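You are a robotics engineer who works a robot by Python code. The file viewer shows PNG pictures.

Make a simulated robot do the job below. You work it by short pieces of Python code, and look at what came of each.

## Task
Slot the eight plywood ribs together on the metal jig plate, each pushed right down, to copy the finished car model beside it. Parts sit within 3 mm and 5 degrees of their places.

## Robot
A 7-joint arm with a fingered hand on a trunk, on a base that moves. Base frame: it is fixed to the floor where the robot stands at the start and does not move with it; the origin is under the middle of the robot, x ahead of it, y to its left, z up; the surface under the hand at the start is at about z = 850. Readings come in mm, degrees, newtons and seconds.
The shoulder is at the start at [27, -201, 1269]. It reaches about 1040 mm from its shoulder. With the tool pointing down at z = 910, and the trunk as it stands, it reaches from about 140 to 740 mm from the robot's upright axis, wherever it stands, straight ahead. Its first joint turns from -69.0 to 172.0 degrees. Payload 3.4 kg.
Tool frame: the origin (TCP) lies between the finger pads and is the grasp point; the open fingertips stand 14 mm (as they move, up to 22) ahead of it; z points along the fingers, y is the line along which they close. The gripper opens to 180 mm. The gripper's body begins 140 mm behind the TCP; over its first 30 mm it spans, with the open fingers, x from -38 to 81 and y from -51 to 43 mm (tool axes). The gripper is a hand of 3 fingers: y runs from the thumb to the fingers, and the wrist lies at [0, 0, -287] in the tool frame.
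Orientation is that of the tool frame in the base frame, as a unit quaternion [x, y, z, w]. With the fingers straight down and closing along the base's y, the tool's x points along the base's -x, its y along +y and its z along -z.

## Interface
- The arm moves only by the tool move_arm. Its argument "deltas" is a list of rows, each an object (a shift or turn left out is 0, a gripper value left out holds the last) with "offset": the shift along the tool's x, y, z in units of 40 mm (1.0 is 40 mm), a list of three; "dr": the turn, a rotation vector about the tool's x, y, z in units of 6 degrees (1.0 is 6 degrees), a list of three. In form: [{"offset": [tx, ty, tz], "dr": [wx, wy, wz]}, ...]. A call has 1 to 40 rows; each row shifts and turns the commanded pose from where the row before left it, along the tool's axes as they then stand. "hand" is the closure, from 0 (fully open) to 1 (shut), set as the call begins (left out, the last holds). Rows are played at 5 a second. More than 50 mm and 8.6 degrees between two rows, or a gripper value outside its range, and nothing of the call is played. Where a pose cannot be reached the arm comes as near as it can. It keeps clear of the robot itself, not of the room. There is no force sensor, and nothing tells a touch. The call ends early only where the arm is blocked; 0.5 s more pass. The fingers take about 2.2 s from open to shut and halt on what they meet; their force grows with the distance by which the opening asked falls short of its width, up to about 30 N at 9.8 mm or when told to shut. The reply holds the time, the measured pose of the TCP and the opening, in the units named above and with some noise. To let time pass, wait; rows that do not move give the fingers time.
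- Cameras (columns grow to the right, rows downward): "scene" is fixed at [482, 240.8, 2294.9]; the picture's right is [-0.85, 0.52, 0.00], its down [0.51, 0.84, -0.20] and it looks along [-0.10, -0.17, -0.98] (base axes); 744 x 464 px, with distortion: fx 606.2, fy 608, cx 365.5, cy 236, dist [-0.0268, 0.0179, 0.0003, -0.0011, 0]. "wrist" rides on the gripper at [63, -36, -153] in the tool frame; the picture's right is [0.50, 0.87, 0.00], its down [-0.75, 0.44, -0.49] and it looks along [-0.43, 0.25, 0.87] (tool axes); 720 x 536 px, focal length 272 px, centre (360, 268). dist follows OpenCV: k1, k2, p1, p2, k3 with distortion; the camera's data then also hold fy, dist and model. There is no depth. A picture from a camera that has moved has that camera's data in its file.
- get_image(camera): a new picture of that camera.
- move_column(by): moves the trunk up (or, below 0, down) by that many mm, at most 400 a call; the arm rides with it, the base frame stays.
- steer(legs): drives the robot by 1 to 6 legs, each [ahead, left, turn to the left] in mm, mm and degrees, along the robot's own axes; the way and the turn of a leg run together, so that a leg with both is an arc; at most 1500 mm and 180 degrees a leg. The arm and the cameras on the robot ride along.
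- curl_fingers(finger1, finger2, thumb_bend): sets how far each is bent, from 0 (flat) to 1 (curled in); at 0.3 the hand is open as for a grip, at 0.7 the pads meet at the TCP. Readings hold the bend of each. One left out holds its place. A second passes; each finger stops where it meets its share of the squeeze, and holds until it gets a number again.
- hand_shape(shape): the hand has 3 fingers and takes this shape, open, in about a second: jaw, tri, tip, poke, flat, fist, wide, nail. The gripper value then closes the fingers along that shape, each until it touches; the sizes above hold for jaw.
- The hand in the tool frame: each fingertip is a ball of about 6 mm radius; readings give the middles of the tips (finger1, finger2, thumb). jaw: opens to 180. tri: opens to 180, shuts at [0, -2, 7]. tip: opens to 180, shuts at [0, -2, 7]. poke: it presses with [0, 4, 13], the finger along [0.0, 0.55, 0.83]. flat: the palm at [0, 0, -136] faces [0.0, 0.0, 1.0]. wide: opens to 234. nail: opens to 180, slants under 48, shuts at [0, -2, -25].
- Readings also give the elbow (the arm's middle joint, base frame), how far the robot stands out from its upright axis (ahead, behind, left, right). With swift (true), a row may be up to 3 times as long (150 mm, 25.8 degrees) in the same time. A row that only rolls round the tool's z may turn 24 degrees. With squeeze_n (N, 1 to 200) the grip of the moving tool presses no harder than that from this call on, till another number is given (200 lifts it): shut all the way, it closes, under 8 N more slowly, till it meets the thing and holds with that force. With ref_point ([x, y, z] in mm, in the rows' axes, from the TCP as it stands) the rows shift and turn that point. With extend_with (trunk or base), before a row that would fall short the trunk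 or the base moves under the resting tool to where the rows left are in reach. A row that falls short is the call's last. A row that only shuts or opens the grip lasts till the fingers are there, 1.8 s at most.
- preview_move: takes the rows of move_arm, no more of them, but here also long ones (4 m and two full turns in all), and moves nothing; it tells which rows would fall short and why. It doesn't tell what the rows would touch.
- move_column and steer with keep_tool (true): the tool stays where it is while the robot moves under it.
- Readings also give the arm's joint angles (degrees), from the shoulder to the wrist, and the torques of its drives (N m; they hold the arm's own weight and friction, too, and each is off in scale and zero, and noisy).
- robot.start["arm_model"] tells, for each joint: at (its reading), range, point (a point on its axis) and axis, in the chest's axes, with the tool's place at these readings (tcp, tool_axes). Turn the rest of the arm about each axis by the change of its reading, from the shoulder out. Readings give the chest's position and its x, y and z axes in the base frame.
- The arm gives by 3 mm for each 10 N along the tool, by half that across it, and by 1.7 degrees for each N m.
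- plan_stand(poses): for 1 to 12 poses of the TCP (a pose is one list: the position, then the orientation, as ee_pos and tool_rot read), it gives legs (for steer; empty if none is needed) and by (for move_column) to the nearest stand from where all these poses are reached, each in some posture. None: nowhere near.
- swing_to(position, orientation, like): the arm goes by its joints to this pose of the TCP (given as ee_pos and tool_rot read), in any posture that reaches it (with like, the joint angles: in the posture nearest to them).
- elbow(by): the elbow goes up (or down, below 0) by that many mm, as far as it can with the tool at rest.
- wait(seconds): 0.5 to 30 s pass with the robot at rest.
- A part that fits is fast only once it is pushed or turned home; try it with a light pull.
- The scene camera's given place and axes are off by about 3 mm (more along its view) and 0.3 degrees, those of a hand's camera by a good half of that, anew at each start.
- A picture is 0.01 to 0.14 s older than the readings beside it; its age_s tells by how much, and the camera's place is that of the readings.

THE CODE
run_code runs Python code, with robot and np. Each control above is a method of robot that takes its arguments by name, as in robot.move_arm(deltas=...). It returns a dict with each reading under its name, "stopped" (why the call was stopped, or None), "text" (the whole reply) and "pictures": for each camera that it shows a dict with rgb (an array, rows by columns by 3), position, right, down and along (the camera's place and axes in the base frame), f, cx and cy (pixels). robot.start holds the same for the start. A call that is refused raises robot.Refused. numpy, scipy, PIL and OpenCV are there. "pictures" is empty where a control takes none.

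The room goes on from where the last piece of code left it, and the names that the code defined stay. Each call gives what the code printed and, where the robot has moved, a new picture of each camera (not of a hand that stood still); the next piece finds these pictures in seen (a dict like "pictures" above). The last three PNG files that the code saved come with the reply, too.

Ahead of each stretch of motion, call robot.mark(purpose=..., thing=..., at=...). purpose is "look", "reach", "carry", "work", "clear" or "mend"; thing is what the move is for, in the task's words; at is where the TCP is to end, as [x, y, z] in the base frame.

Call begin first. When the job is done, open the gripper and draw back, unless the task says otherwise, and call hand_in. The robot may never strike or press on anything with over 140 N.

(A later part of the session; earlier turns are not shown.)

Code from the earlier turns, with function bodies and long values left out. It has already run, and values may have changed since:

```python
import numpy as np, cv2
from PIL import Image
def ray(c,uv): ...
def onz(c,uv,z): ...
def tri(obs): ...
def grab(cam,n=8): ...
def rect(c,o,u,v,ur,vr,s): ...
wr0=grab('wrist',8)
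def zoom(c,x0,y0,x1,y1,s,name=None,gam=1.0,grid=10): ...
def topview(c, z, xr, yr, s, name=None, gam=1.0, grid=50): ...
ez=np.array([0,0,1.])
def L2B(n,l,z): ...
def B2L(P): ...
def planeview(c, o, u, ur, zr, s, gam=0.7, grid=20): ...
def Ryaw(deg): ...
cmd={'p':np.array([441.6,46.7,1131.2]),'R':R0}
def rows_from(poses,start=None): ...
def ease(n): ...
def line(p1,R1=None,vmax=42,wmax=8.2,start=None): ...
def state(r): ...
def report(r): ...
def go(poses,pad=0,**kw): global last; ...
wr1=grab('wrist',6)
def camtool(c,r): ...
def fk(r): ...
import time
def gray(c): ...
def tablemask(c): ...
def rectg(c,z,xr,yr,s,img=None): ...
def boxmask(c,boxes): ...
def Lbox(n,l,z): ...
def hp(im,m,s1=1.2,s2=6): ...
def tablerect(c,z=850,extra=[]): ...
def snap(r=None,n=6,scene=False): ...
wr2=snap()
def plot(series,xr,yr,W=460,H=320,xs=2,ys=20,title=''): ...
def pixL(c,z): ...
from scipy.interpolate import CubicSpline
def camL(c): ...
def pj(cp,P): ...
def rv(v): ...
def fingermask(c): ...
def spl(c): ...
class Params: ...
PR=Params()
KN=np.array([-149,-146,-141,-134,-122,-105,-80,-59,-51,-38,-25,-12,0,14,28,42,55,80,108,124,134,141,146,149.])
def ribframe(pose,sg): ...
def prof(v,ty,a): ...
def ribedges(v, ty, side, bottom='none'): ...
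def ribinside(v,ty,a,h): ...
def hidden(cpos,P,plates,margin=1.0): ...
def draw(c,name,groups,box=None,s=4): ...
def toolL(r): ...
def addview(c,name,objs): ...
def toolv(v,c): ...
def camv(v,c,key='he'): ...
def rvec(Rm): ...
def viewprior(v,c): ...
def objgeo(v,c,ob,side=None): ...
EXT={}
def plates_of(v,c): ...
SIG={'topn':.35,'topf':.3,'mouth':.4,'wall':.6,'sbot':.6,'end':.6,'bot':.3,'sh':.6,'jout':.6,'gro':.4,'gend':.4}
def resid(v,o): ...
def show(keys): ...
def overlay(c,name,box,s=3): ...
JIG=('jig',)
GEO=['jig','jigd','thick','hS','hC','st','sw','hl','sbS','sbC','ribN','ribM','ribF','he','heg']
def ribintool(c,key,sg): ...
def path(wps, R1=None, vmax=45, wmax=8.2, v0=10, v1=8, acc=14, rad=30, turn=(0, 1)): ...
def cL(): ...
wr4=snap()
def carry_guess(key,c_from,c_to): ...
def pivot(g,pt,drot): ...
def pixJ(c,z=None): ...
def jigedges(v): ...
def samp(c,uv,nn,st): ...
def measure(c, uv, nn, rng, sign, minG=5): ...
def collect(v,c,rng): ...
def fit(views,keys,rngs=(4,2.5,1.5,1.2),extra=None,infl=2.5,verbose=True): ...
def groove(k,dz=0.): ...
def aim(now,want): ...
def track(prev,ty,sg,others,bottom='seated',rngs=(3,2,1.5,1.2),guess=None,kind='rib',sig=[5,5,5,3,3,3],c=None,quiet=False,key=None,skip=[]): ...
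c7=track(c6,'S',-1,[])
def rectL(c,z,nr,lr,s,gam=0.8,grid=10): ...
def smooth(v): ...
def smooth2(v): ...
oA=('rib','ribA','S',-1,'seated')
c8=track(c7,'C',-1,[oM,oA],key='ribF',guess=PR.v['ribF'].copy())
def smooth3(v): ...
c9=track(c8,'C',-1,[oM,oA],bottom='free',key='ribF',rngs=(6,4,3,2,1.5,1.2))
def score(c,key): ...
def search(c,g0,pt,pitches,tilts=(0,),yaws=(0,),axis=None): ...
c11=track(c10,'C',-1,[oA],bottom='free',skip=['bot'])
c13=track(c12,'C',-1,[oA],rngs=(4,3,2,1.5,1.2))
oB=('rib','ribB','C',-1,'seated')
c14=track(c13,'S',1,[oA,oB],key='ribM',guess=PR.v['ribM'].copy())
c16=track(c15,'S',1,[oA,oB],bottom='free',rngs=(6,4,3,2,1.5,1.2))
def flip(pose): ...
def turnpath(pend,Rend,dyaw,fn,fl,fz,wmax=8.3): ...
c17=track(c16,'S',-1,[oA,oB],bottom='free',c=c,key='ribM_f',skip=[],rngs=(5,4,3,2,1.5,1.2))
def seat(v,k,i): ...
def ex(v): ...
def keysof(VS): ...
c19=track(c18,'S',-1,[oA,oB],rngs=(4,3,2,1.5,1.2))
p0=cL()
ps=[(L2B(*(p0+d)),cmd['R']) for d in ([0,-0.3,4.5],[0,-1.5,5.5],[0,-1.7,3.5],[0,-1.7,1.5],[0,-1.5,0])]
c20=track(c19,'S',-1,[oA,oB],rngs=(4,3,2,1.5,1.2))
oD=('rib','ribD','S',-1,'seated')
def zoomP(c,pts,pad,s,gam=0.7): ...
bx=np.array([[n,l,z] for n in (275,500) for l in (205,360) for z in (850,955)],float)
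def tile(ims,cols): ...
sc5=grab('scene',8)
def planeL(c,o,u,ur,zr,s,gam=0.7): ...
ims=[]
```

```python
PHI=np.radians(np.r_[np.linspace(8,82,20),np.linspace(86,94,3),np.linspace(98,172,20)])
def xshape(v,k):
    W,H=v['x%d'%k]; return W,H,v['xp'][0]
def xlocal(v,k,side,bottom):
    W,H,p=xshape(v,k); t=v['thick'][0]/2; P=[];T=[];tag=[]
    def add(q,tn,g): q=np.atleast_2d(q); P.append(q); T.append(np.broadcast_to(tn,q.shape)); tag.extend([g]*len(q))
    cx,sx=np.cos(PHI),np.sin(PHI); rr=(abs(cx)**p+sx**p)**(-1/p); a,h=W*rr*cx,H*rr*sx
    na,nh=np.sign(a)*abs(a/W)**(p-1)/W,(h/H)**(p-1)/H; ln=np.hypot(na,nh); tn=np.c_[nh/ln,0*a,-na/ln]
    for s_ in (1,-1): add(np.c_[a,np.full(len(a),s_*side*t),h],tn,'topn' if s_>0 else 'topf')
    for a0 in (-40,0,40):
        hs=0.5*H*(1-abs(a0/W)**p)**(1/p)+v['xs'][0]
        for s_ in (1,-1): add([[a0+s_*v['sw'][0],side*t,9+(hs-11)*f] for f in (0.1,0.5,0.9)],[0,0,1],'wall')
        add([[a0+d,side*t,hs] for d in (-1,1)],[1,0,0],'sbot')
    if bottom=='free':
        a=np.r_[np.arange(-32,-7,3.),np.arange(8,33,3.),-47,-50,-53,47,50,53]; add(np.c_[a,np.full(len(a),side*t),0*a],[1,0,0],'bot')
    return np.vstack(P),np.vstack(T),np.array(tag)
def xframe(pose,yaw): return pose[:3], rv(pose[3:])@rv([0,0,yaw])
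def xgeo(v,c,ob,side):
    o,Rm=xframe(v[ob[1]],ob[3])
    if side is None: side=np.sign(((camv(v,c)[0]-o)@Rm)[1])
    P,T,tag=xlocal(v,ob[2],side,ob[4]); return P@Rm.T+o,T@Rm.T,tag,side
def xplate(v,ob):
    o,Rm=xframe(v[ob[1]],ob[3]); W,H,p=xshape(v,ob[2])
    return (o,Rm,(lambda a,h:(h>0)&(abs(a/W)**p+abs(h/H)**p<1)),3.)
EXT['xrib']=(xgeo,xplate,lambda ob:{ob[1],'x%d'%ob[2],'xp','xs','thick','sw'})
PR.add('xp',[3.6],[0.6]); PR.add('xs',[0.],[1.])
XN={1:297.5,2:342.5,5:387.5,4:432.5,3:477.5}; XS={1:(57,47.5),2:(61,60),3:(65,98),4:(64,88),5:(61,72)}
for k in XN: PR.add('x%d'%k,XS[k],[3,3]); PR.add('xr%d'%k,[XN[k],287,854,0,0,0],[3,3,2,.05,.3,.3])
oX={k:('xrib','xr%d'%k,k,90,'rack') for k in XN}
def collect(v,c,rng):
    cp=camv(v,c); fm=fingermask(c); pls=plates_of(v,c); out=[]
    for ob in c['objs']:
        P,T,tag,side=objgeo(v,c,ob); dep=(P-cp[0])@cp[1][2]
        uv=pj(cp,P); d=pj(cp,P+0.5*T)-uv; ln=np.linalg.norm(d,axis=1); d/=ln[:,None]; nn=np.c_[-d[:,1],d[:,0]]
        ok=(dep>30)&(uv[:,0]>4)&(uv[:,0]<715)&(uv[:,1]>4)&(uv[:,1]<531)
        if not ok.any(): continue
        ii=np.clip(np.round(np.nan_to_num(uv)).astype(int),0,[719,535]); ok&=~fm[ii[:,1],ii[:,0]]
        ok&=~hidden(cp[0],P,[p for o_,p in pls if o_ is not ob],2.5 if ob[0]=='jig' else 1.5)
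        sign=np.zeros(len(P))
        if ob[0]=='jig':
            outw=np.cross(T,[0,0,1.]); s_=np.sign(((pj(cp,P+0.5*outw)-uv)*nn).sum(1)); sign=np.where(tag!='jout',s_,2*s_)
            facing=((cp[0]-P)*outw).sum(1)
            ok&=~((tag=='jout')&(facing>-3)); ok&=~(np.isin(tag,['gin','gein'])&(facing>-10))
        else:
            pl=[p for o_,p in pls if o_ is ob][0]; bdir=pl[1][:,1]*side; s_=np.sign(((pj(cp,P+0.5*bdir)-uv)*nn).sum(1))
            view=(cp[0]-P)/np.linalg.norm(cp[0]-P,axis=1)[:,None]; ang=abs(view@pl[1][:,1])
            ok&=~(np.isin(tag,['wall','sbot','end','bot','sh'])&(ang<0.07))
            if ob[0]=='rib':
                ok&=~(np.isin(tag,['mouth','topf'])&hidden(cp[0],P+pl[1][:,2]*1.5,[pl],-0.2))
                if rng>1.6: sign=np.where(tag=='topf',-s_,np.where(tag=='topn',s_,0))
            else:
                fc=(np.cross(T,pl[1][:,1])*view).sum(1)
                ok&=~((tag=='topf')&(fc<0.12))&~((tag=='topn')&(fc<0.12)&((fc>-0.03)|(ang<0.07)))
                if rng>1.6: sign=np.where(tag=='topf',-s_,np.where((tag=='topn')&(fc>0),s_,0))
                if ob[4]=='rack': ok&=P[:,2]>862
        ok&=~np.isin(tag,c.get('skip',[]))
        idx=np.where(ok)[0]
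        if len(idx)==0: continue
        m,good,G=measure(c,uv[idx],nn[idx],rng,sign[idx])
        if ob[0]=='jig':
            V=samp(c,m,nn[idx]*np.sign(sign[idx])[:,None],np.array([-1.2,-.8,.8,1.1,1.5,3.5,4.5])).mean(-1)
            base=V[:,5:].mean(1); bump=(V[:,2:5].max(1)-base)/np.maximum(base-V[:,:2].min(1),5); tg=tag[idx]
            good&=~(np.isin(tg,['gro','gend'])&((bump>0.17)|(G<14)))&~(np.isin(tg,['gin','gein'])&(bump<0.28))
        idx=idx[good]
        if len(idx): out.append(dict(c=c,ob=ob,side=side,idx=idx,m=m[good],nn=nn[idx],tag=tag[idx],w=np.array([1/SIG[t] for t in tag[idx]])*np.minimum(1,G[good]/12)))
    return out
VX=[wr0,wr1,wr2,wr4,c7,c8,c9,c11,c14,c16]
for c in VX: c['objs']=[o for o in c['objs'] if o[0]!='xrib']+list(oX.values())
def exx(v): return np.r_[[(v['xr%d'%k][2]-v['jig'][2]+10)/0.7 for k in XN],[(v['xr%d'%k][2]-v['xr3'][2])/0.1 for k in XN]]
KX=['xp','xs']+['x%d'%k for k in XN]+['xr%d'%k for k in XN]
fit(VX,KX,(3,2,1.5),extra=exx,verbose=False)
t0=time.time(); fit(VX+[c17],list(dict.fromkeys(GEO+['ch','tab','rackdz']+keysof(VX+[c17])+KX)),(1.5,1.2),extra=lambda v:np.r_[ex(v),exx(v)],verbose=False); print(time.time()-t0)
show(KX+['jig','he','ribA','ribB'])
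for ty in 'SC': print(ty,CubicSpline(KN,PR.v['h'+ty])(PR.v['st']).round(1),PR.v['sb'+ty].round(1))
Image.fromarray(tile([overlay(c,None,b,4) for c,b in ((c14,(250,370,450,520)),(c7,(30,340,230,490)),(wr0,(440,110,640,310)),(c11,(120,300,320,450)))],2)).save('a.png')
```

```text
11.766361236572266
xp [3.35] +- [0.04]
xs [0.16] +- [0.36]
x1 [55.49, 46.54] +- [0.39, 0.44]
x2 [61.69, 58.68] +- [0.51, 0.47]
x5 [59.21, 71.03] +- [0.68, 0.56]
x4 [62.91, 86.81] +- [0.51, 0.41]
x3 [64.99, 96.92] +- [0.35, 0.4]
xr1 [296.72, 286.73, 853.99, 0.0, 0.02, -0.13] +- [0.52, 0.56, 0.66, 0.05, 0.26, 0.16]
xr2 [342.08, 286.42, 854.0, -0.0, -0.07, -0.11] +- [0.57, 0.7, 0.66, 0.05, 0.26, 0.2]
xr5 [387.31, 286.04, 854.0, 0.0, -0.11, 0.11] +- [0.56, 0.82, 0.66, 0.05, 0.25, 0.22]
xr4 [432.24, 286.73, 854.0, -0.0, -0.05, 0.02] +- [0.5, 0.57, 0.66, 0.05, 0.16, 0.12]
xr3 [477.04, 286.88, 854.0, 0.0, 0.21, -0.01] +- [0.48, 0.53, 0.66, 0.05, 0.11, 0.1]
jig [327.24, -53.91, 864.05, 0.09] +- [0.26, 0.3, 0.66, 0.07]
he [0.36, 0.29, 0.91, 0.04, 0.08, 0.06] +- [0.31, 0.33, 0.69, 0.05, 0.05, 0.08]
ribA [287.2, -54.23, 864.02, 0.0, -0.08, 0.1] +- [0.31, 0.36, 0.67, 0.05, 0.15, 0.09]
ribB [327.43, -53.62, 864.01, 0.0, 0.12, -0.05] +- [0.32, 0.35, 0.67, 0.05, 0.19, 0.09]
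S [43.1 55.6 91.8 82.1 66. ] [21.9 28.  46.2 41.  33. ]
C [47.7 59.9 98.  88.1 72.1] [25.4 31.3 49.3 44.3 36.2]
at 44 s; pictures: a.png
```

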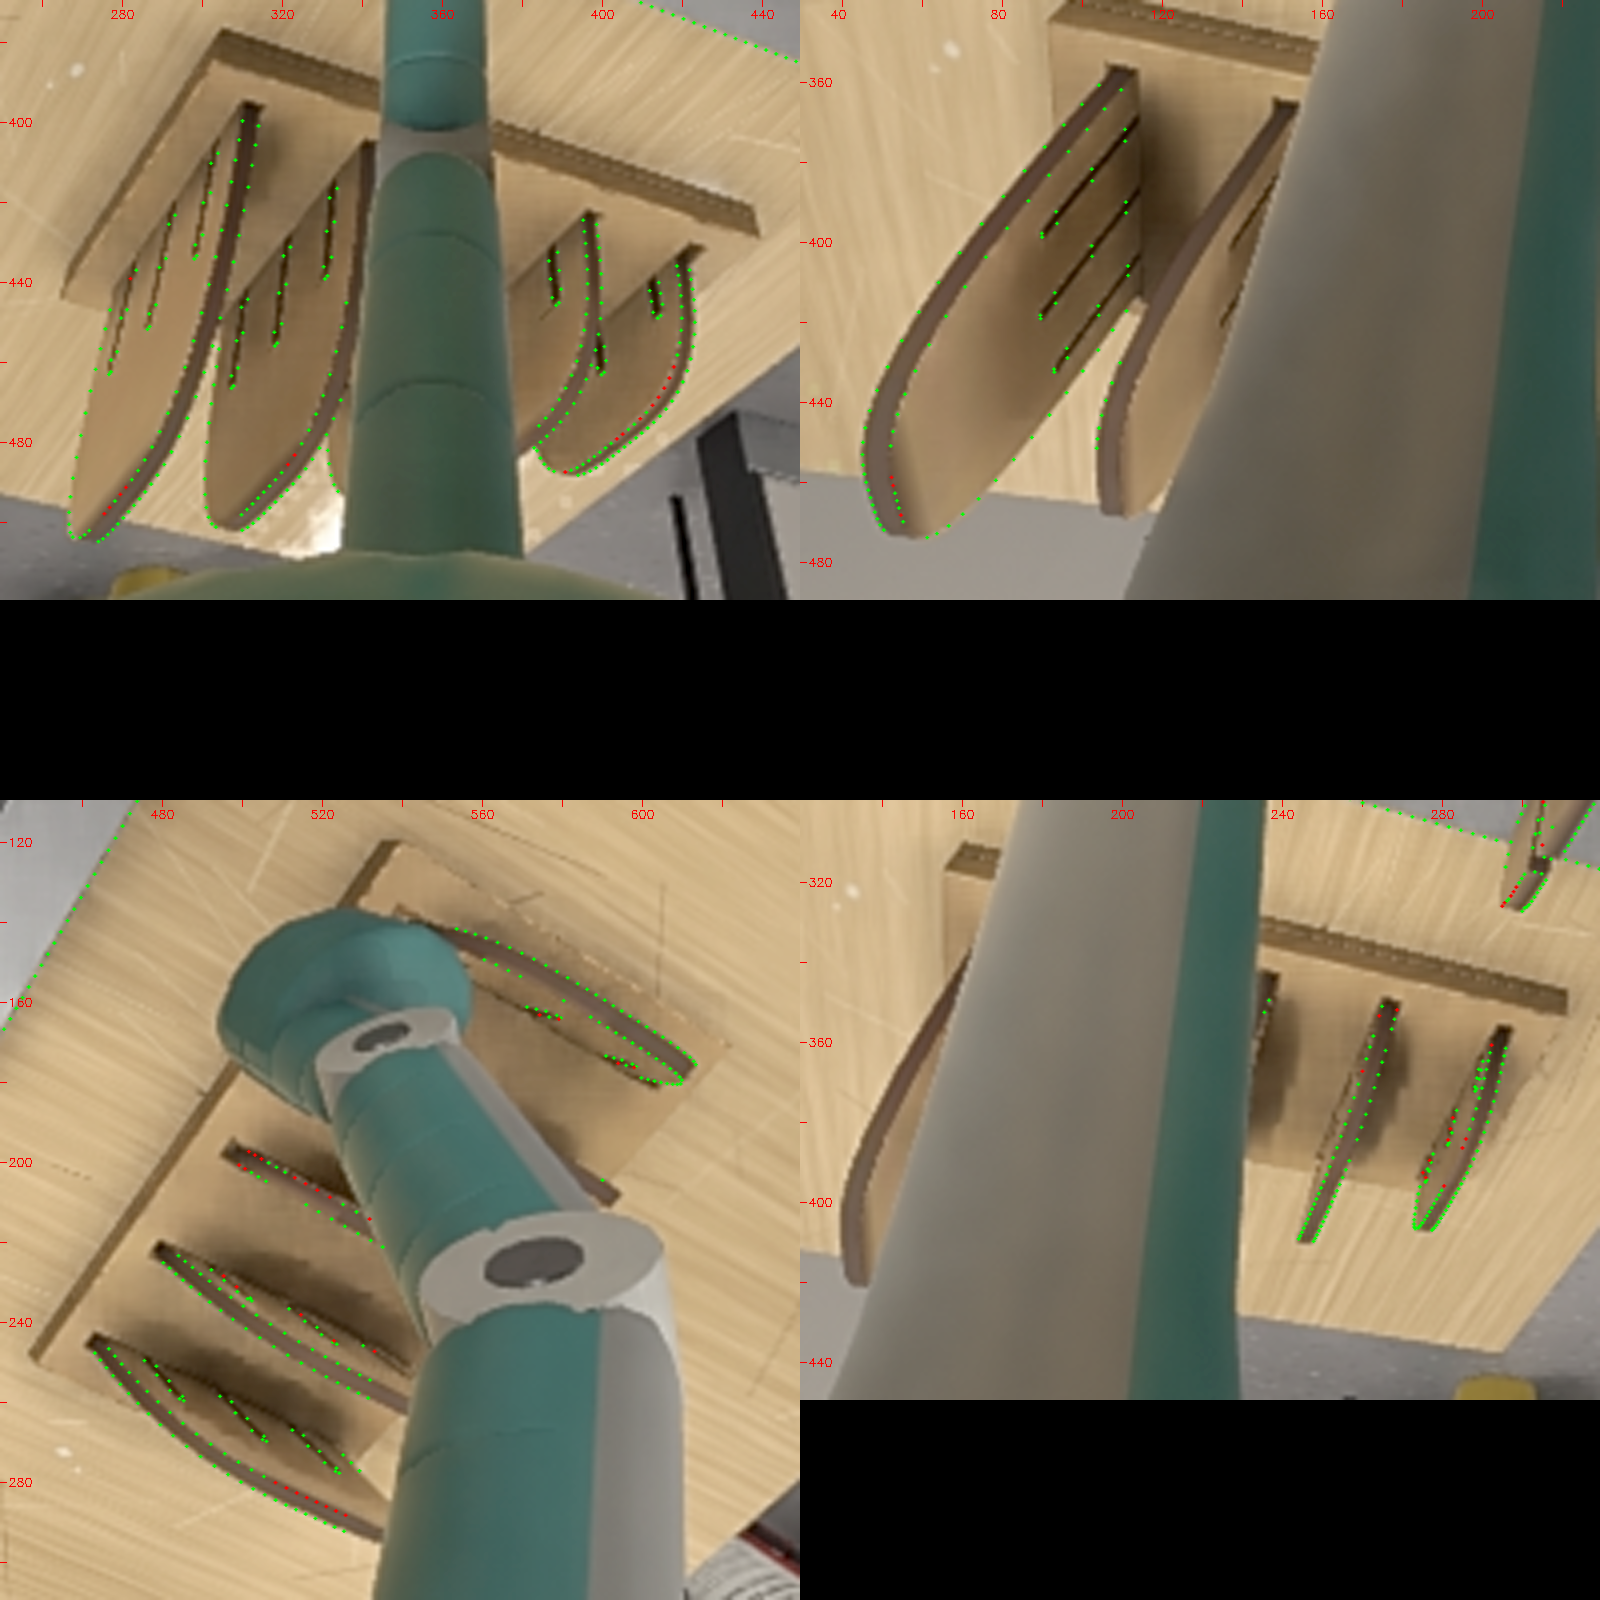

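```python
for k in XN: PR.v['x%d'%k][1]+=0.0
p0=cL()
robot.mark(purpose='clear',thing='last long rib',at=[float(v) for v in L2B(p0[0],p0[1],990.)])
r=go([(L2B(*(p0+[0,0,3])),cmd['R']),(L2B(*(p0+[0.3,0,3])),cmd['R']),(L2B(*(p0+[0.3,0,8])),cmd['R']),(L2B(*(p0+[0,0,22])),cmd['R'])],hand=0.92)
RPICK=cmd['R']
g=PR.v['xr3'][:3]+[2+1.7,-0.7,96.9-13+7-0.5]; print(g)
p0=cL()
ps=path([L2B(p0[0],p0[1],995.),L2B(g[0],g[1],995.),L2B(*g)],v0=12,v1=3,acc=9,rad=[14,20],vmax=48)
print(np.round([B2L(p) for p,_ in ps],1)); print(robot.preview_move(deltas=rows_from(ps))['text'])
robot.mark(purpose='reach',thing='tallest cross rib',at=[float(v) for v in L2B(*g)])
r=go(ps,hand=0.85)
c21=track(c20,3,90,[oA,oB,oD]+[oX[k] for k in (1,2,4,5)],kind='xrib',bottom='rack',key='xr3',guess=PR.v['xr3'].copy(),sig=[1,1,1,.1,.5,.3])
def xintool(c,key,yaw):
    p,Rm=toolv(PR.v,c); o,Q=xframe(PR.v[key],yaw); return Rm.T@(o-p),Rm.T@Q
o,Q=xintool(c21,c21['key'],90); print('top centre in tool',(o+Q@[0,0,96.9]).round(2))
overlay(c21,'a.png',(100,0,620,420),3);
```

```text
t 45.3 stopped None | L meas [370.7 -73.5 961.4] cmd [371.1 -74.1 962.4] | rot err(base) [0.22 0.21 0.18]
 width 15.0 bend [0.69, 0.7, 0.66] tips [[7.6, 6.1, 5.7], [-4.0, 6.4, 6.2], [0.1, -11.4, 4.3]]
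 q [90.3, 35.6, -91.0, 120.4, -94.4, 88.3, -95.6] tau [13.42, -0.41, 11.09, -0.58, 1.09, 0.08, -0.28]
[480.74376858 286.17871066 944.39623092]
[[371.1 -74.1 977.6]
 [374.8 -61.9 993.5]
 [383.8 -32.6 995. ]
 [395.    4.4 995. ]
 [407.9  46.9 995. ]
 [421.   89.7 995. ]
 [434.  132.6 995. ]
 [447.  175.4 995. ]
 [459.9 217.7 995. ]
 [471.  254.1 994.8]
 [479.3 281.4 986.6]
 [480.7 286.2 965.7]
 [480.7 286.2 951.1]
 [480.7 286.2 944.4]]
every row is in reach
fingertips at the last pose, as now bent (base frame): [[460.0, 332.0, 939.0], [460.0, 321.0, 939.0], [443.0, 325.0, 939.0]]
t 49.3 stopped None | L meas [479.5 286.8 943.8] cmd [480.7 286.2 944.4] | rot err(base) [0.23 0.21 0.02]
 width 27.4 bend [0.64, 0.64, 0.64] tips [[16.8, 10.1, 7.5], [-17.4, 10.2, 6.8], [-0.5, -20.7, 7.6]]
 q [88.9, -22.0, -92.6, 51.9, -93.4, 86.0, -106.3] tau [14.68, -0.62, 9.4, -0.1, 1.0, -0.12, -0.27]
v21 ('jig',) gro:21/0.21 jout:20/0.21
v21 ('xrib', 'xr3_21') sbot:6/0.15 topf:23/0.09 topn:36/0.23 wall:17/0.14
v21 ('rib', 'ribA') end:3/0.17 mouth:18/0.33 sbot:8/0.16 sh:3/0.21 topf:69/0.14 topn:63/0.16 wall:25/0.20
v21 ('rib', 'ribB') mouth:18/0.37 sbot:2/0.20 topf:65/0.22 topn:36/0.35 wall:22/0.24
v21 ('xrib', 'xr1') sbot:2/1.10 topf:28/0.11 topn:33/0.23 wall:17/0.93
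v21 ('xrib', 'xr2') sbot:6/0.64 topf:30/0.24 topn:35/0.30 wall:18/0.23
v21 ('xrib', 'xr4') topf:18/0.30 topn:20/0.26
v21 ('xrib', 'xr5') sbot:6/0.34 topf:25/0.05 topn:24/0.50 wall:18/0.27
xr3_21 [476.96 286.56 853.84   0.     0.1    0.02] | tool-cmd [-1.24  1.86 -1.65] [0.17 0.17 0.07]
 moved in the hand by [-110.64 -360.89    2.13    0.15   -0.21    0.16]
top centre in tool [-1.57 -1.89 -8.1 ]
at 49 s; pictures: scene, wrist, a.png
```

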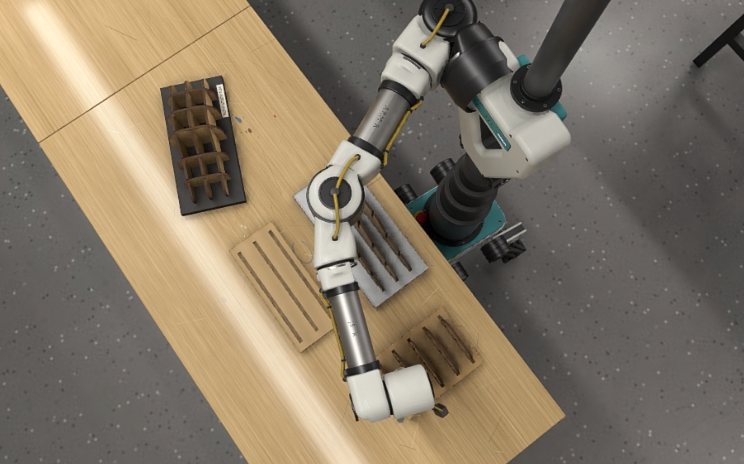

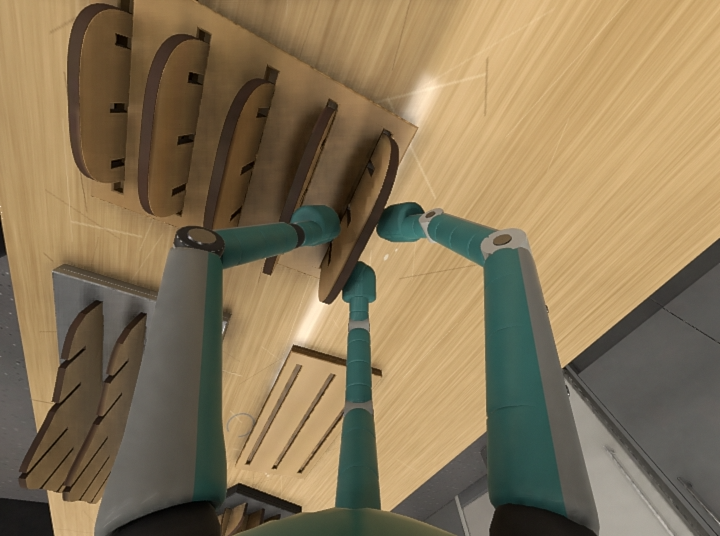

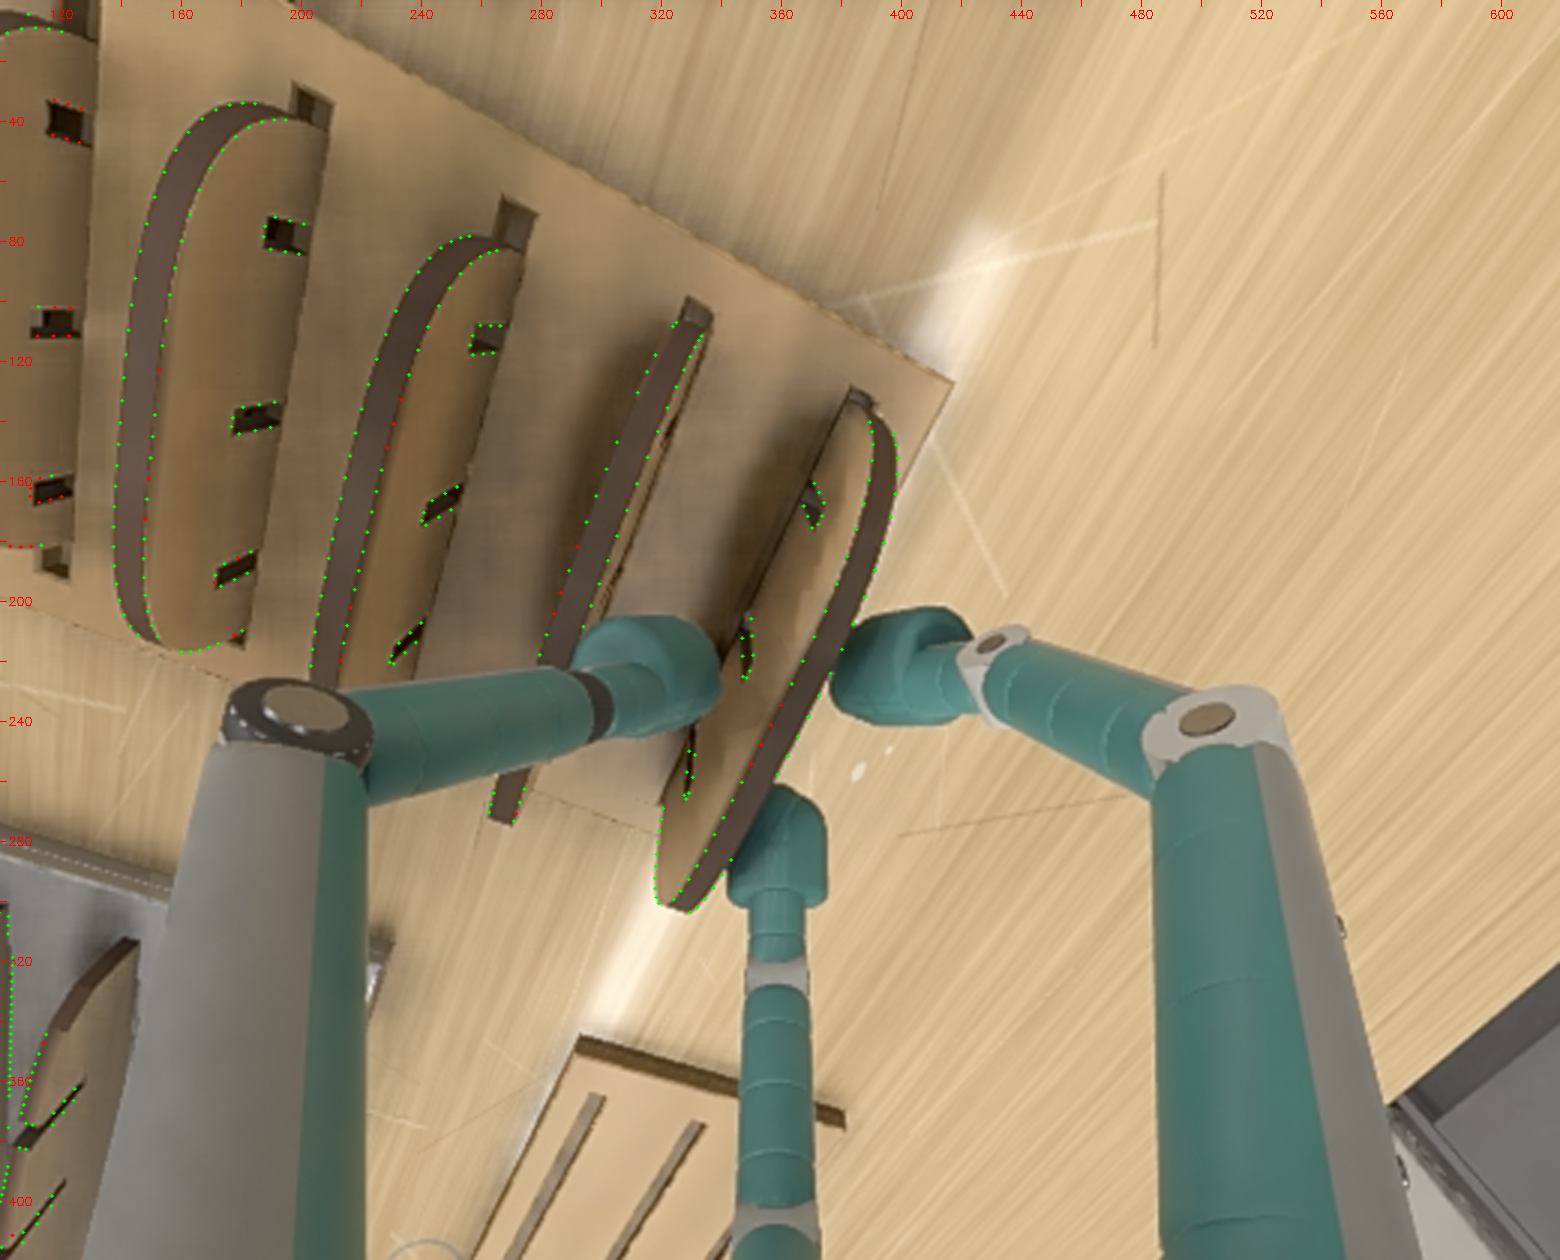

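```python
c21['objs']=[JIG,oA,oB]+list(oX.values())
VB=[wr0,wr1,wr2,wr4,c7,c8,c9,c11,c14,c16,c17,c21]
def exx(v): return np.r_[[(v['xr%d'%k][2]-v['jig'][2]+10.5)/0.7 for k in XN],[(v['xr%d'%k][2]-v['xr3'][2])/0.1 for k in XN],[(v['x%d'%k][1]-CubicSpline(KN,v['hC'])(v['st'][k-1]))/0.5 for k in XN]]
fit(VB,list(dict.fromkeys(GEO+['ch','tab','rackdz']+keysof(VB)+KX)),(2,1.5,1.2),extra=lambda v:np.r_[ex(v),exx(v)],verbose=False)
show(KX+['jig','he','ribA','ribB'])
robot.mark(purpose='reach',thing='tallest cross rib',at=[float(v) for v in cmd['p']])
r=go([],pad=3,hand=1.0)
tgt=L2B(*(cL()+[0,0,35]))
robot.mark(purpose='carry',thing='tallest cross rib',at=[float(v) for v in tgt])
r=go(path([tgt],v0=1,v1=6,acc=4,vmax=20))
c22=track(c21,3,90,[oA,oB]+[oX[k] for k in (1,2,4,5)],kind='xrib',bottom='free',key='xr3',rngs=(6,4,3,2,1.5,1.2))
g0=carry_guess('xr3',c21,c22); pt=toolv(PR.v,c22)[0]+[-2,0,-6]
search(c22,g0,pt,(-3,0,3),(-3,0,3),(-3,0,3)); print(PR.v[c22['key']].round(2),g0.round(2))
overlay(c22,'a.png',(260,90,460,330),5);
```

```text
xp [3.38] +- [0.03]
xs [0.37] +- [0.32]
x1 [55.91, 47.51] +- [0.17, 0.3]
x2 [61.99, 59.57] +- [0.18, 0.31]
x5 [59.14, 71.82] +- [0.29, 0.35]
x4 [62.77, 87.66] +- [0.41, 0.29]
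x3 [64.88, 97.7] +- [0.24, 0.28]
xr1 [296.83, 286.18, 853.67, 0.0, -0.05, -0.01] +- [0.39, 0.35, 0.65, 0.05, 0.24, 0.11]
xr2 [342.06, 286.16, 853.67, -0.0, -0.09, 0.01] +- [0.39, 0.34, 0.65, 0.05, 0.23, 0.11]
xr5 [387.22, 285.98, 853.68, -0.0, -0.1, 0.06] +- [0.39, 0.38, 0.65, 0.05, 0.21, 0.13]
xr4 [432.16, 286.38, 853.67, 0.0, 0.01, -0.02] +- [0.37, 0.43, 0.65, 0.05, 0.15, 0.09]
xr3 [476.96, 286.45, 853.67, 0.0, 0.16, 0.02] +- [0.36, 0.35, 0.65, 0.05, 0.1, 0.08]
jig [327.21, -53.98, 864.42, 0.1] +- [0.23, 0.26, 0.65, 0.06]
he [0.5, 0.31, 0.65, 0.03, 0.08, 0.05] +- [0.28, 0.3, 0.68, 0.05, 0.04, 0.07]
ribA [287.23, -54.3, 864.39, -0.0, -0.12, 0.1] +- [0.27, 0.33, 0.66, 0.04, 0.14, 0.08]
ribB [327.35, -53.69, 864.44, 0.01, 0.02, 0.0] +- [0.29, 0.32, 0.66, 0.05, 0.17, 0.08]
t 51.1 stopped None | L meas [479.4 286.9 943.7] cmd [480.7 286.2 944.4] | rot err(base) [0.15 0.13 0.02]
 width 6.1 bend [0.71, 0.71, 0.68] tips [[3.0, 3.3, 6.3], [0.8, 4.0, 6.2], [0.2, -8.1, 6.1]]
 q [88.9, -22.0, -92.6, 52.0, -93.4, 86.0, -106.2] tau [14.92, -0.76, 9.79, -0.19, 1.01, -0.06, -0.27]
t 52.8 stopped None | L meas [479.8 286.7 980. ] cmd [480.7 286.2 979.4] | rot err(base) [0.15 0.13 0.02]
 width 6.0 bend [0.7, 0.71, 0.68] tips [[3.0, 3.3, 6.3], [-0.1, 3.3, 5.3], [0.2, -8.1, 6.1]]
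 q [92.0, -21.7, -90.5, 52.6, -91.7, 88.5, -106.1] tau [15.23, -0.45, 10.15, -0.31, 1.1, 0.08, -0.25]
v22 ('jig',) gro:22/0.22 jout:23/0.21
v22 ('xrib', 'xr3_22') bot:11/0.06 sbot:4/0.37 topf:20/0.05 topn:36/0.21 wall:10/0.26
v22 ('rib', 'ribA') end:3/0.06 mouth:19/0.25 sbot:8/0.15 sh:3/0.15 topf:69/0.10 topn:69/0.10 wall:28/0.14
v22 ('rib', 'ribB') mouth:4/0.42 topf:29/0.16 topn:12/0.34 wall:2/0.06
v22 ('xrib', 'xr1') sbot:6/0.86 topf:32/0.07 topn:34/0.20 wall:18/0.32
v22 ('xrib', 'xr2') sbot:6/0.37 topf:30/0.14 topn:37/0.21 wall:18/0.19
v22 ('xrib', 'xr4') topf:20/0.14 topn:19/0.18
v22 ('xrib', 'xr5') sbot:6/0.30 topf:30/0.13 topn:37/0.53 wall:18/0.15
xr3_22 [477.07 283.66 892.17  -1.6    0.09   5.34] | tool-cmd [-1.37  0.54  0.39] [0.2  0.06 0.08]
 moved in the hand by [ 0.07 -1.74  1.92 -1.59  0.01  5.3 ]
57 [477.21 282.69 891.93  -2.79   0.03   5.29]
57 [477.22 282.64 891.9   -2.84   0.03   5.28]
55 [477.05 283.79 892.23  -1.49   0.09   5.36]
v22 ('jig',) gro:22/0.22 jout:23/0.21
v22 ('xrib', 'xr3_22') bot:11/0.06 sbot:4/0.30 topf:20/0.07 topn:35/0.19 wall:8/0.20
v22 ('rib', 'ribA') end:3/0.06 mouth:19/0.25 sbot:8/0.15 sh:3/0.15 topf:69/0.10 topn:69/0.10 wall:28/0.13
v22 ('rib', 'ribB') mouth:4/0.43 topf:29/0.16 topn:12/0.34 wall:2/0.06
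v22 ('xrib', 'xr1') sbot:6/0.86 topf:32/0.07 topn:34/0.20 wall:18/0.32
v22 ('xrib', 'xr2') sbot:6/0.37 topf:30/0.14 topn:37/0.21 wall:18/0.19
v22 ('xrib', 'xr4') topf:20/0.14 topn:19/0.18
v22 ('xrib', 'xr5') sbot:6/0.30 topf:30/0.14 topn:37/0.53 wall:18/0.15
[477.16 283.05 892.08  -2.4    0.05   5.32] [477.   285.4  890.24  -0.02   0.09   0.04]
at 53 s; pictures: scene, wrist, a.png
```

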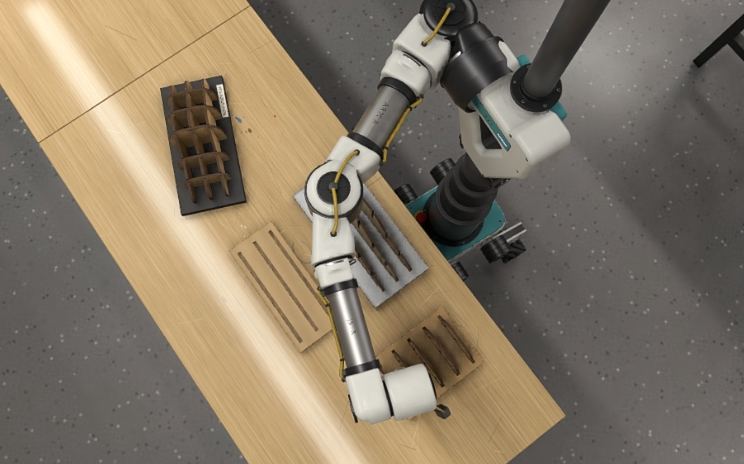

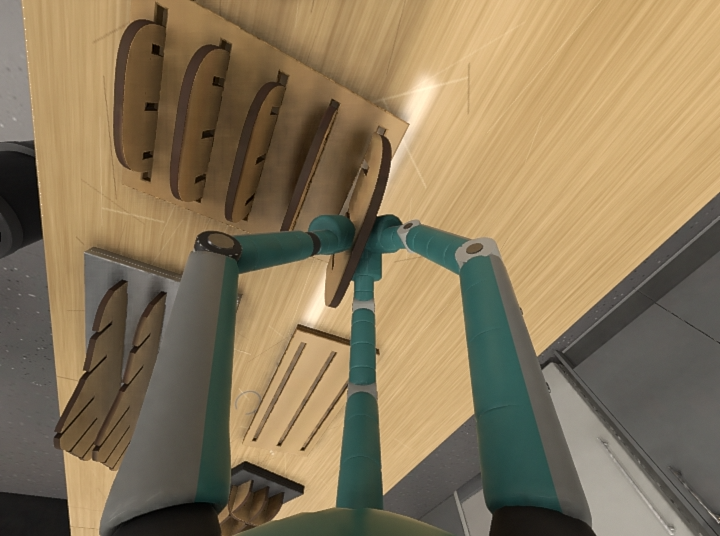

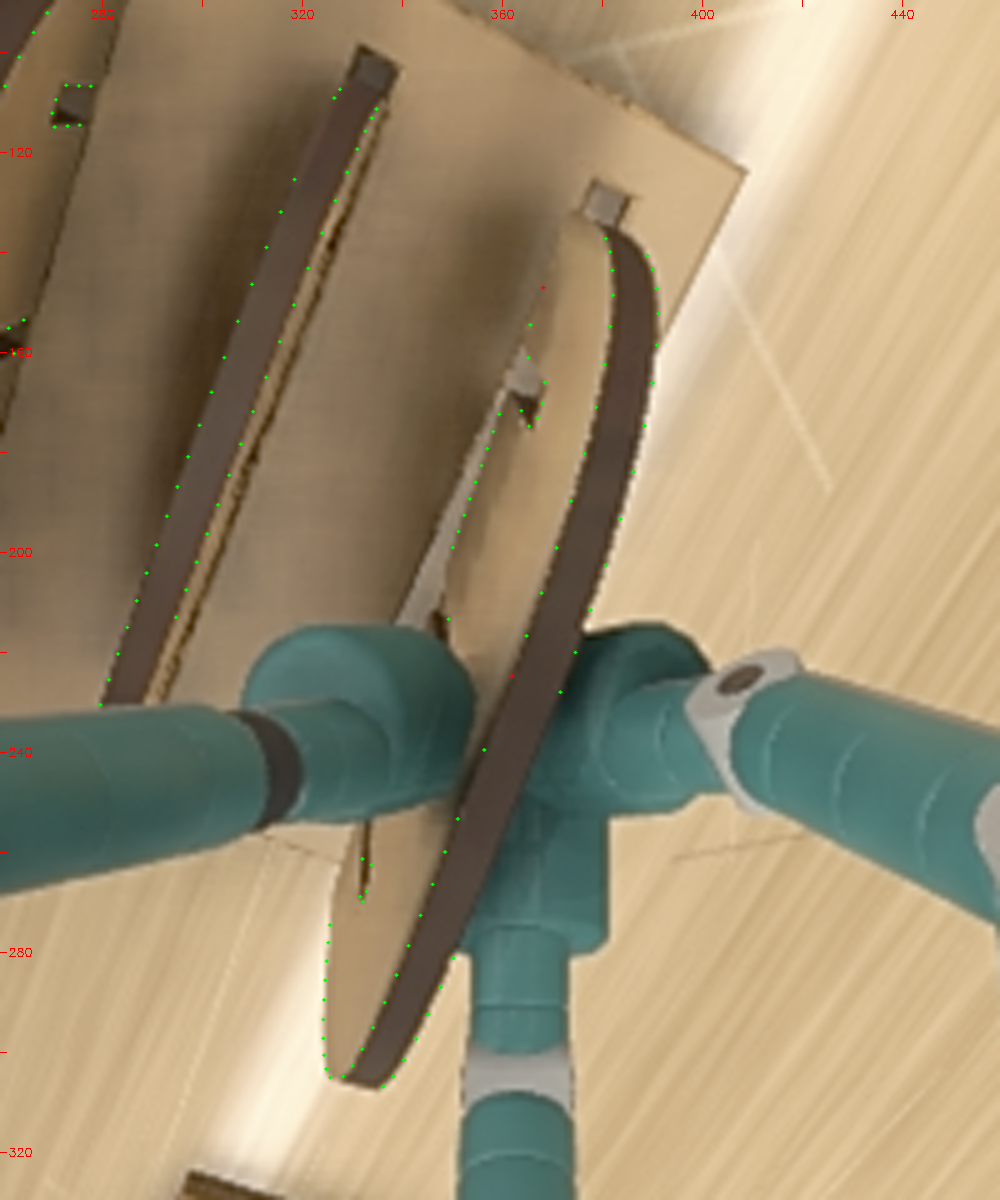

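```python
def faceview(c,key,k,yaw,s=7,gam=0.7,pose=None):
    v=PR.v; cp=camv(v,c); o,Rm=xframe(v[key] if pose is None else pose,yaw); side=np.sign(((cp[0]-o)@Rm)[1]); W,H,p=xshape(v,k)
    A,Hh=np.meshgrid(np.arange(-75,75,1/s),np.arange(H+10,-15,-1/s*2))
    P=np.stack([A,np.full_like(A,side*v['thick'][0]/2),Hh],-1).reshape(-1,3)@Rm.T+o; uv=pj(cp,P).reshape(A.shape+(2,)).astype(np.float32)
    im=cv2.remap(c['rgb'],uv[...,0],uv[...,1],cv2.INTER_CUBIC); im=(255*(im/255.)**gam).astype(np.uint8).copy()
    Pl,T,tag=xlocal(v,k,side,'free')
    for q,t in zip(Pl,tag):
        if t!='topf': cv2.circle(im,(int((q[0]+75)*s*16),int((H+10-q[2])*s/2*16)),20,(0,255,0),-1,cv2.LINE_AA,4)
    return im
k=c22['key']; pt=toolv(PR.v,c22)[0]+[-2,0,-6]
Image.fromarray(np.vstack([faceview(c22,k,3,90),faceview(c21,'xr3',3,90)])).save('a.png')
Image.fromarray(np.vstack([faceview(c21,'xr1',1,90),faceview(c21,'xr2',2,90),faceview(c22,'xr5',5,90)])).save('b.png')
print(fit.sd)
```

```text
{'v22': array([0.08226419, 0.11773693, 0.25580474, 0.02555424, 0.05399854, 0.01735548]), 'xr3_22': array([0.3117333 , 1.14353309, 0.94604836, 1.34600433, 0.18508922, 0.1481711 ])}
at 53 s; pictures: a.png, b.png
```

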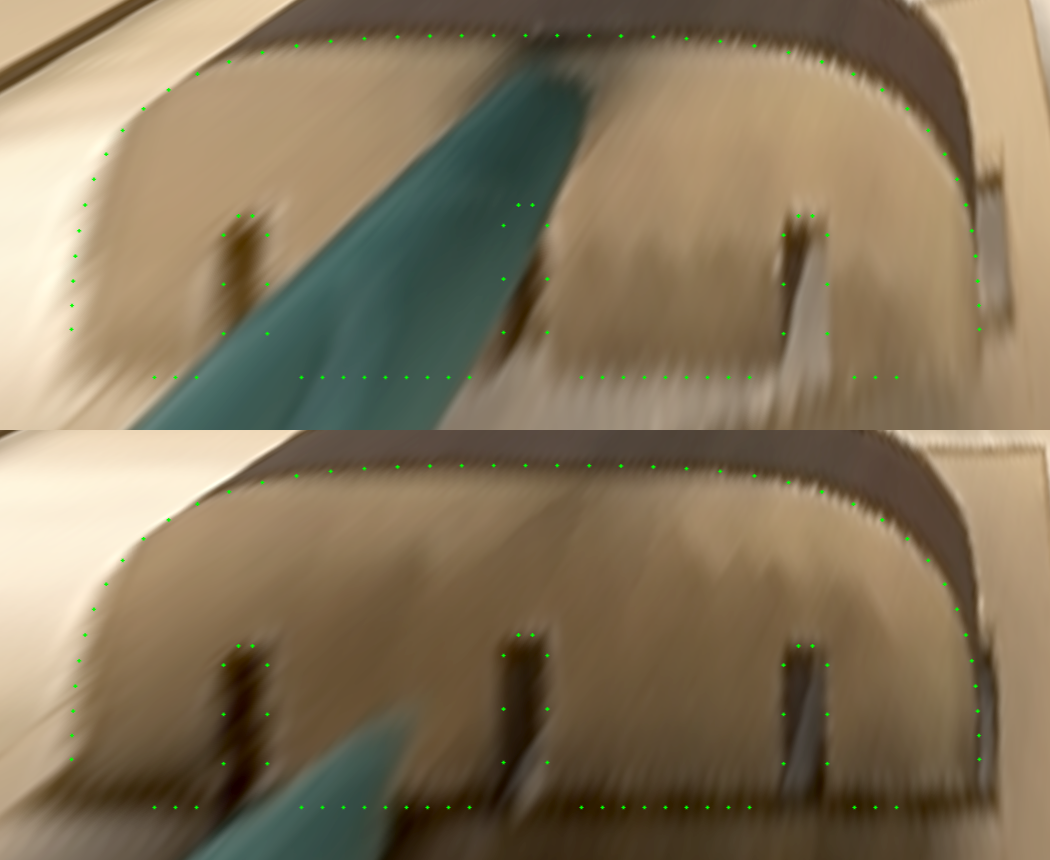

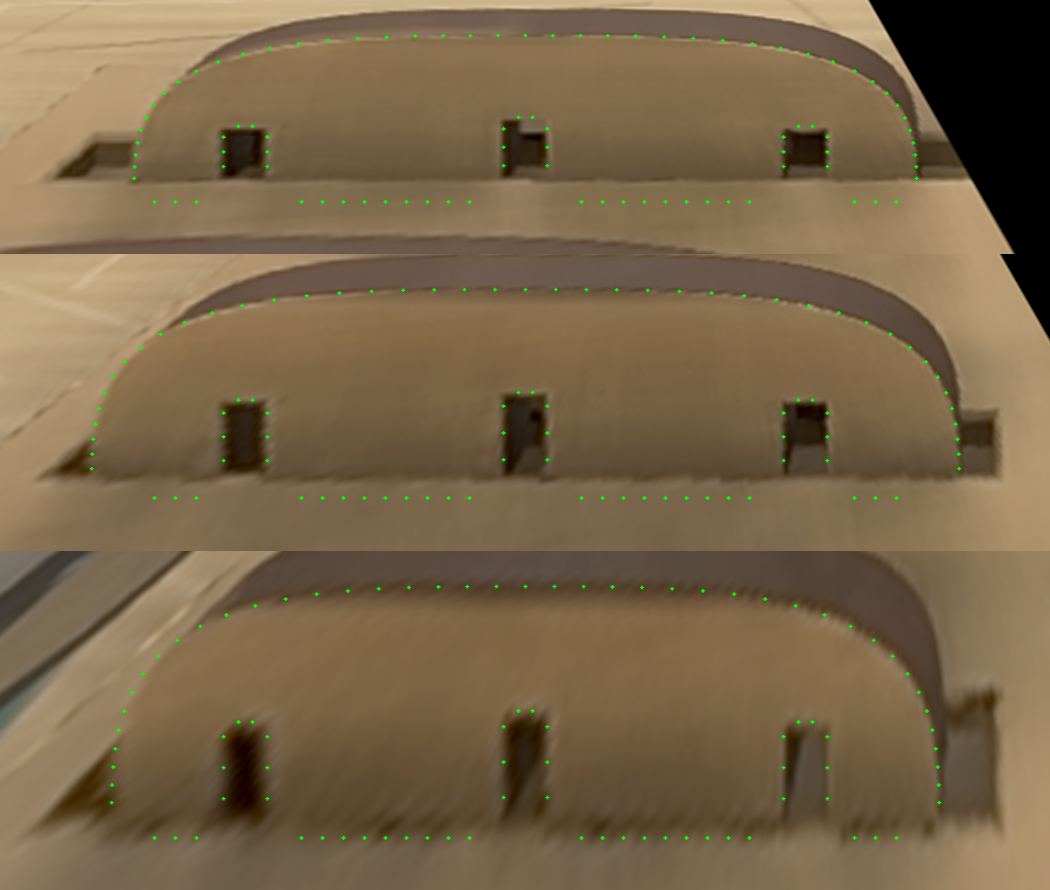

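```python
PHI=np.radians(np.r_[np.linspace(4,82,40),np.linspace(85,95,4),np.linspace(98,176,40)])
def xlocal(v,k,side,bottom):
    W,H,p=xshape(v,k); t=v['thick'][0]/2; P=[];T=[];tag=[]
    def add(q,tn,g): q=np.atleast_2d(q); P.append(q); T.append(np.broadcast_to(tn,q.shape)); tag.extend([g]*len(q))
    cx,sx=np.cos(PHI),np.sin(PHI); rr=(abs(cx)**p+sx**p)**(-1/p); a,h=W*rr*cx,H*rr*sx
    na,nh=np.sign(a)*abs(a/W)**(p-1)/W,(h/H)**(p-1)/H; ln=np.hypot(na,nh); tn=np.c_[nh/ln,0*a,-na/ln]
    for s_ in (1,-1): add(np.c_[a,np.full(len(a),s_*side*t),h],tn,'topn' if s_>0 else 'topf')
    for a0 in (-40,0,40):
        hs=0.5*H*(1-abs(a0/W)**p)**(1/p)+v['xs'][0]
        for s_ in (1,-1): add([[a0+s_*v['sw'][0],side*t,7+(hs-11)*f] for f in np.linspace(0,1,7)],[0,0,1],'wall')
        add([[a0+d,side*t,hs] for d in (-1,1)],[1,0,0],'sbot')
    if bottom=='free':
        a=np.r_[np.arange(-33,-6,2.),np.arange(7,34,2.),-47,-49,-51,-53,47,49,51,53]; add(np.c_[a,np.full(len(a),side*t),0*a],[1,0,0],'bot')
    return np.vstack(P),np.vstack(T),np.array(tag)
def gripfit(c,k,yaw,ref,rngs=(2,1.5,1.2),sig=(0.6,1.0,1.5)):
    # ref: the rib's own point that was at the fingertips when they closed
    key=c['key']
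    def ext(v):
        p,Rm=toolv(v,c); o,Q=xframe(v[key],yaw); return (Q.T@(p+Rm@[0,-2,7]-o)-ref)/np.array(sig)
    PR.p[key][:]=PR.v[key]; fit([c],[c['name'],key],rngs,extra=ext,infl=1.8,verbose=False)
    print('grip dev',(ext(PR.v)*sig).round(2),'pose',PR.v[key].round(2),'sd',fit.sd[key].round(2))
def gripref(c,key,yaw):
    p,Rm=toolv(PR.v,c); o,Q=xframe(PR.v[key],yaw); return Q.T@(p+Rm@[0,-2,7]-o)
ref=gripref(c21,'xr3',90); print(ref); ref[2]-=1.5
gripfit(c22,3,90,ref)
def station(k,dz=0.):
    v=PR.v; lm=np.mean([v[q][1] for q in ('ribA','ribB','ribD')]); j=v['jig']
    return np.r_[np.array([j[0],lm,j[2]])+rv([0,0,j[3]])@[0,-v['st'][k-1],dz],0,0,j[3]]
def quarter(pose): return np.r_[pose[:3],rvec(rv(pose[3:])@rv([0,0,90]))]
now=quarter(PR.v[c22['key']]); PR.add('xq3',now,1)
p,R=aim(now,station(3,106.)); pl=B2L(p); p0=cL(); print(pl)
ps=path([L2B(p0[0],p0[1]-25,1062),L2B(pl[0]+8,pl[1]+18,pl[2]+6),p],R,v0=8,v1=3,acc=8,rad=[35,10],vmax=44,turn=(0.2,0.97))
o,Q=xintool(c22,c22['key'],90)
for q,Rq in ps: print(np.array([B2L(q+Rq.apply(o+Q@[a,0,0])) for a in (-65,65)]).round().tolist())
print(robot.preview_move(deltas=rows_from(ps))['text'])
```

```text
[ 1.4895032  -0.60138098 82.45730568]
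grip dev [-0.47 -0.08 -0.2 ] pose [477.08 283.54 891.86  -1.63   0.13   5.33] sd [0.17 0.49 0.49 0.55 0.1  0.07]
[ 327.03550415  -57.56805993 1058.00621314]
[[485.0, 215.0, 905.0], [473.0, 344.0, 901.0]]
[[485.0, 209.0, 923.0], [473.0, 339.0, 919.0]]
[[484.0, 201.0, 948.0], [472.0, 331.0, 944.0]]
[[476.0, 178.0, 969.0], [464.0, 307.0, 965.0]]
[[459.0, 152.0, 975.0], [458.0, 282.0, 971.0]]
[[439.0, 131.0, 977.0], [456.0, 260.0, 973.0]]
[[420.0, 111.0, 977.0], [454.0, 237.0, 973.0]]
[[401.0, 93.0, 977.0], [452.0, 212.0, 973.0]]
[[382.0, 76.0, 976.0], [449.0, 187.0, 974.0]]
[[364.0, 60.0, 976.0], [446.0, 161.0, 974.0]]
[[347.0, 45.0, 976.0], [442.0, 134.0, 974.0]]
[[331.0, 31.0, 976.0], [438.0, 105.0, 975.0]]
[[316.0, 17.0, 976.0], [432.0, 76.0, 975.0]]
[[303.0, 4.0, 976.0], [425.0, 47.0, 975.0]]
[[290.0, -9.0, 976.0], [418.0, 17.0, 975.0]]
[[279.0, -22.0, 976.0], [408.0, -14.0, 976.0]]
[[270.0, -37.0, 975.0], [400.0, -37.0, 975.0]]
[[264.0, -50.0, 972.0], [394.0, -50.0, 972.0]]
[[261.0, -55.0, 970.0], [391.0, -55.0, 970.0]]
every row is in reach
fingertips at the last pose, as now bent (base frame): [[333.0, -34.0, 1053.0], [329.0, -34.0, 1054.0], [330.0, -22.0, 1053.0]]
at 53 s; pictures: scene, wrist
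```

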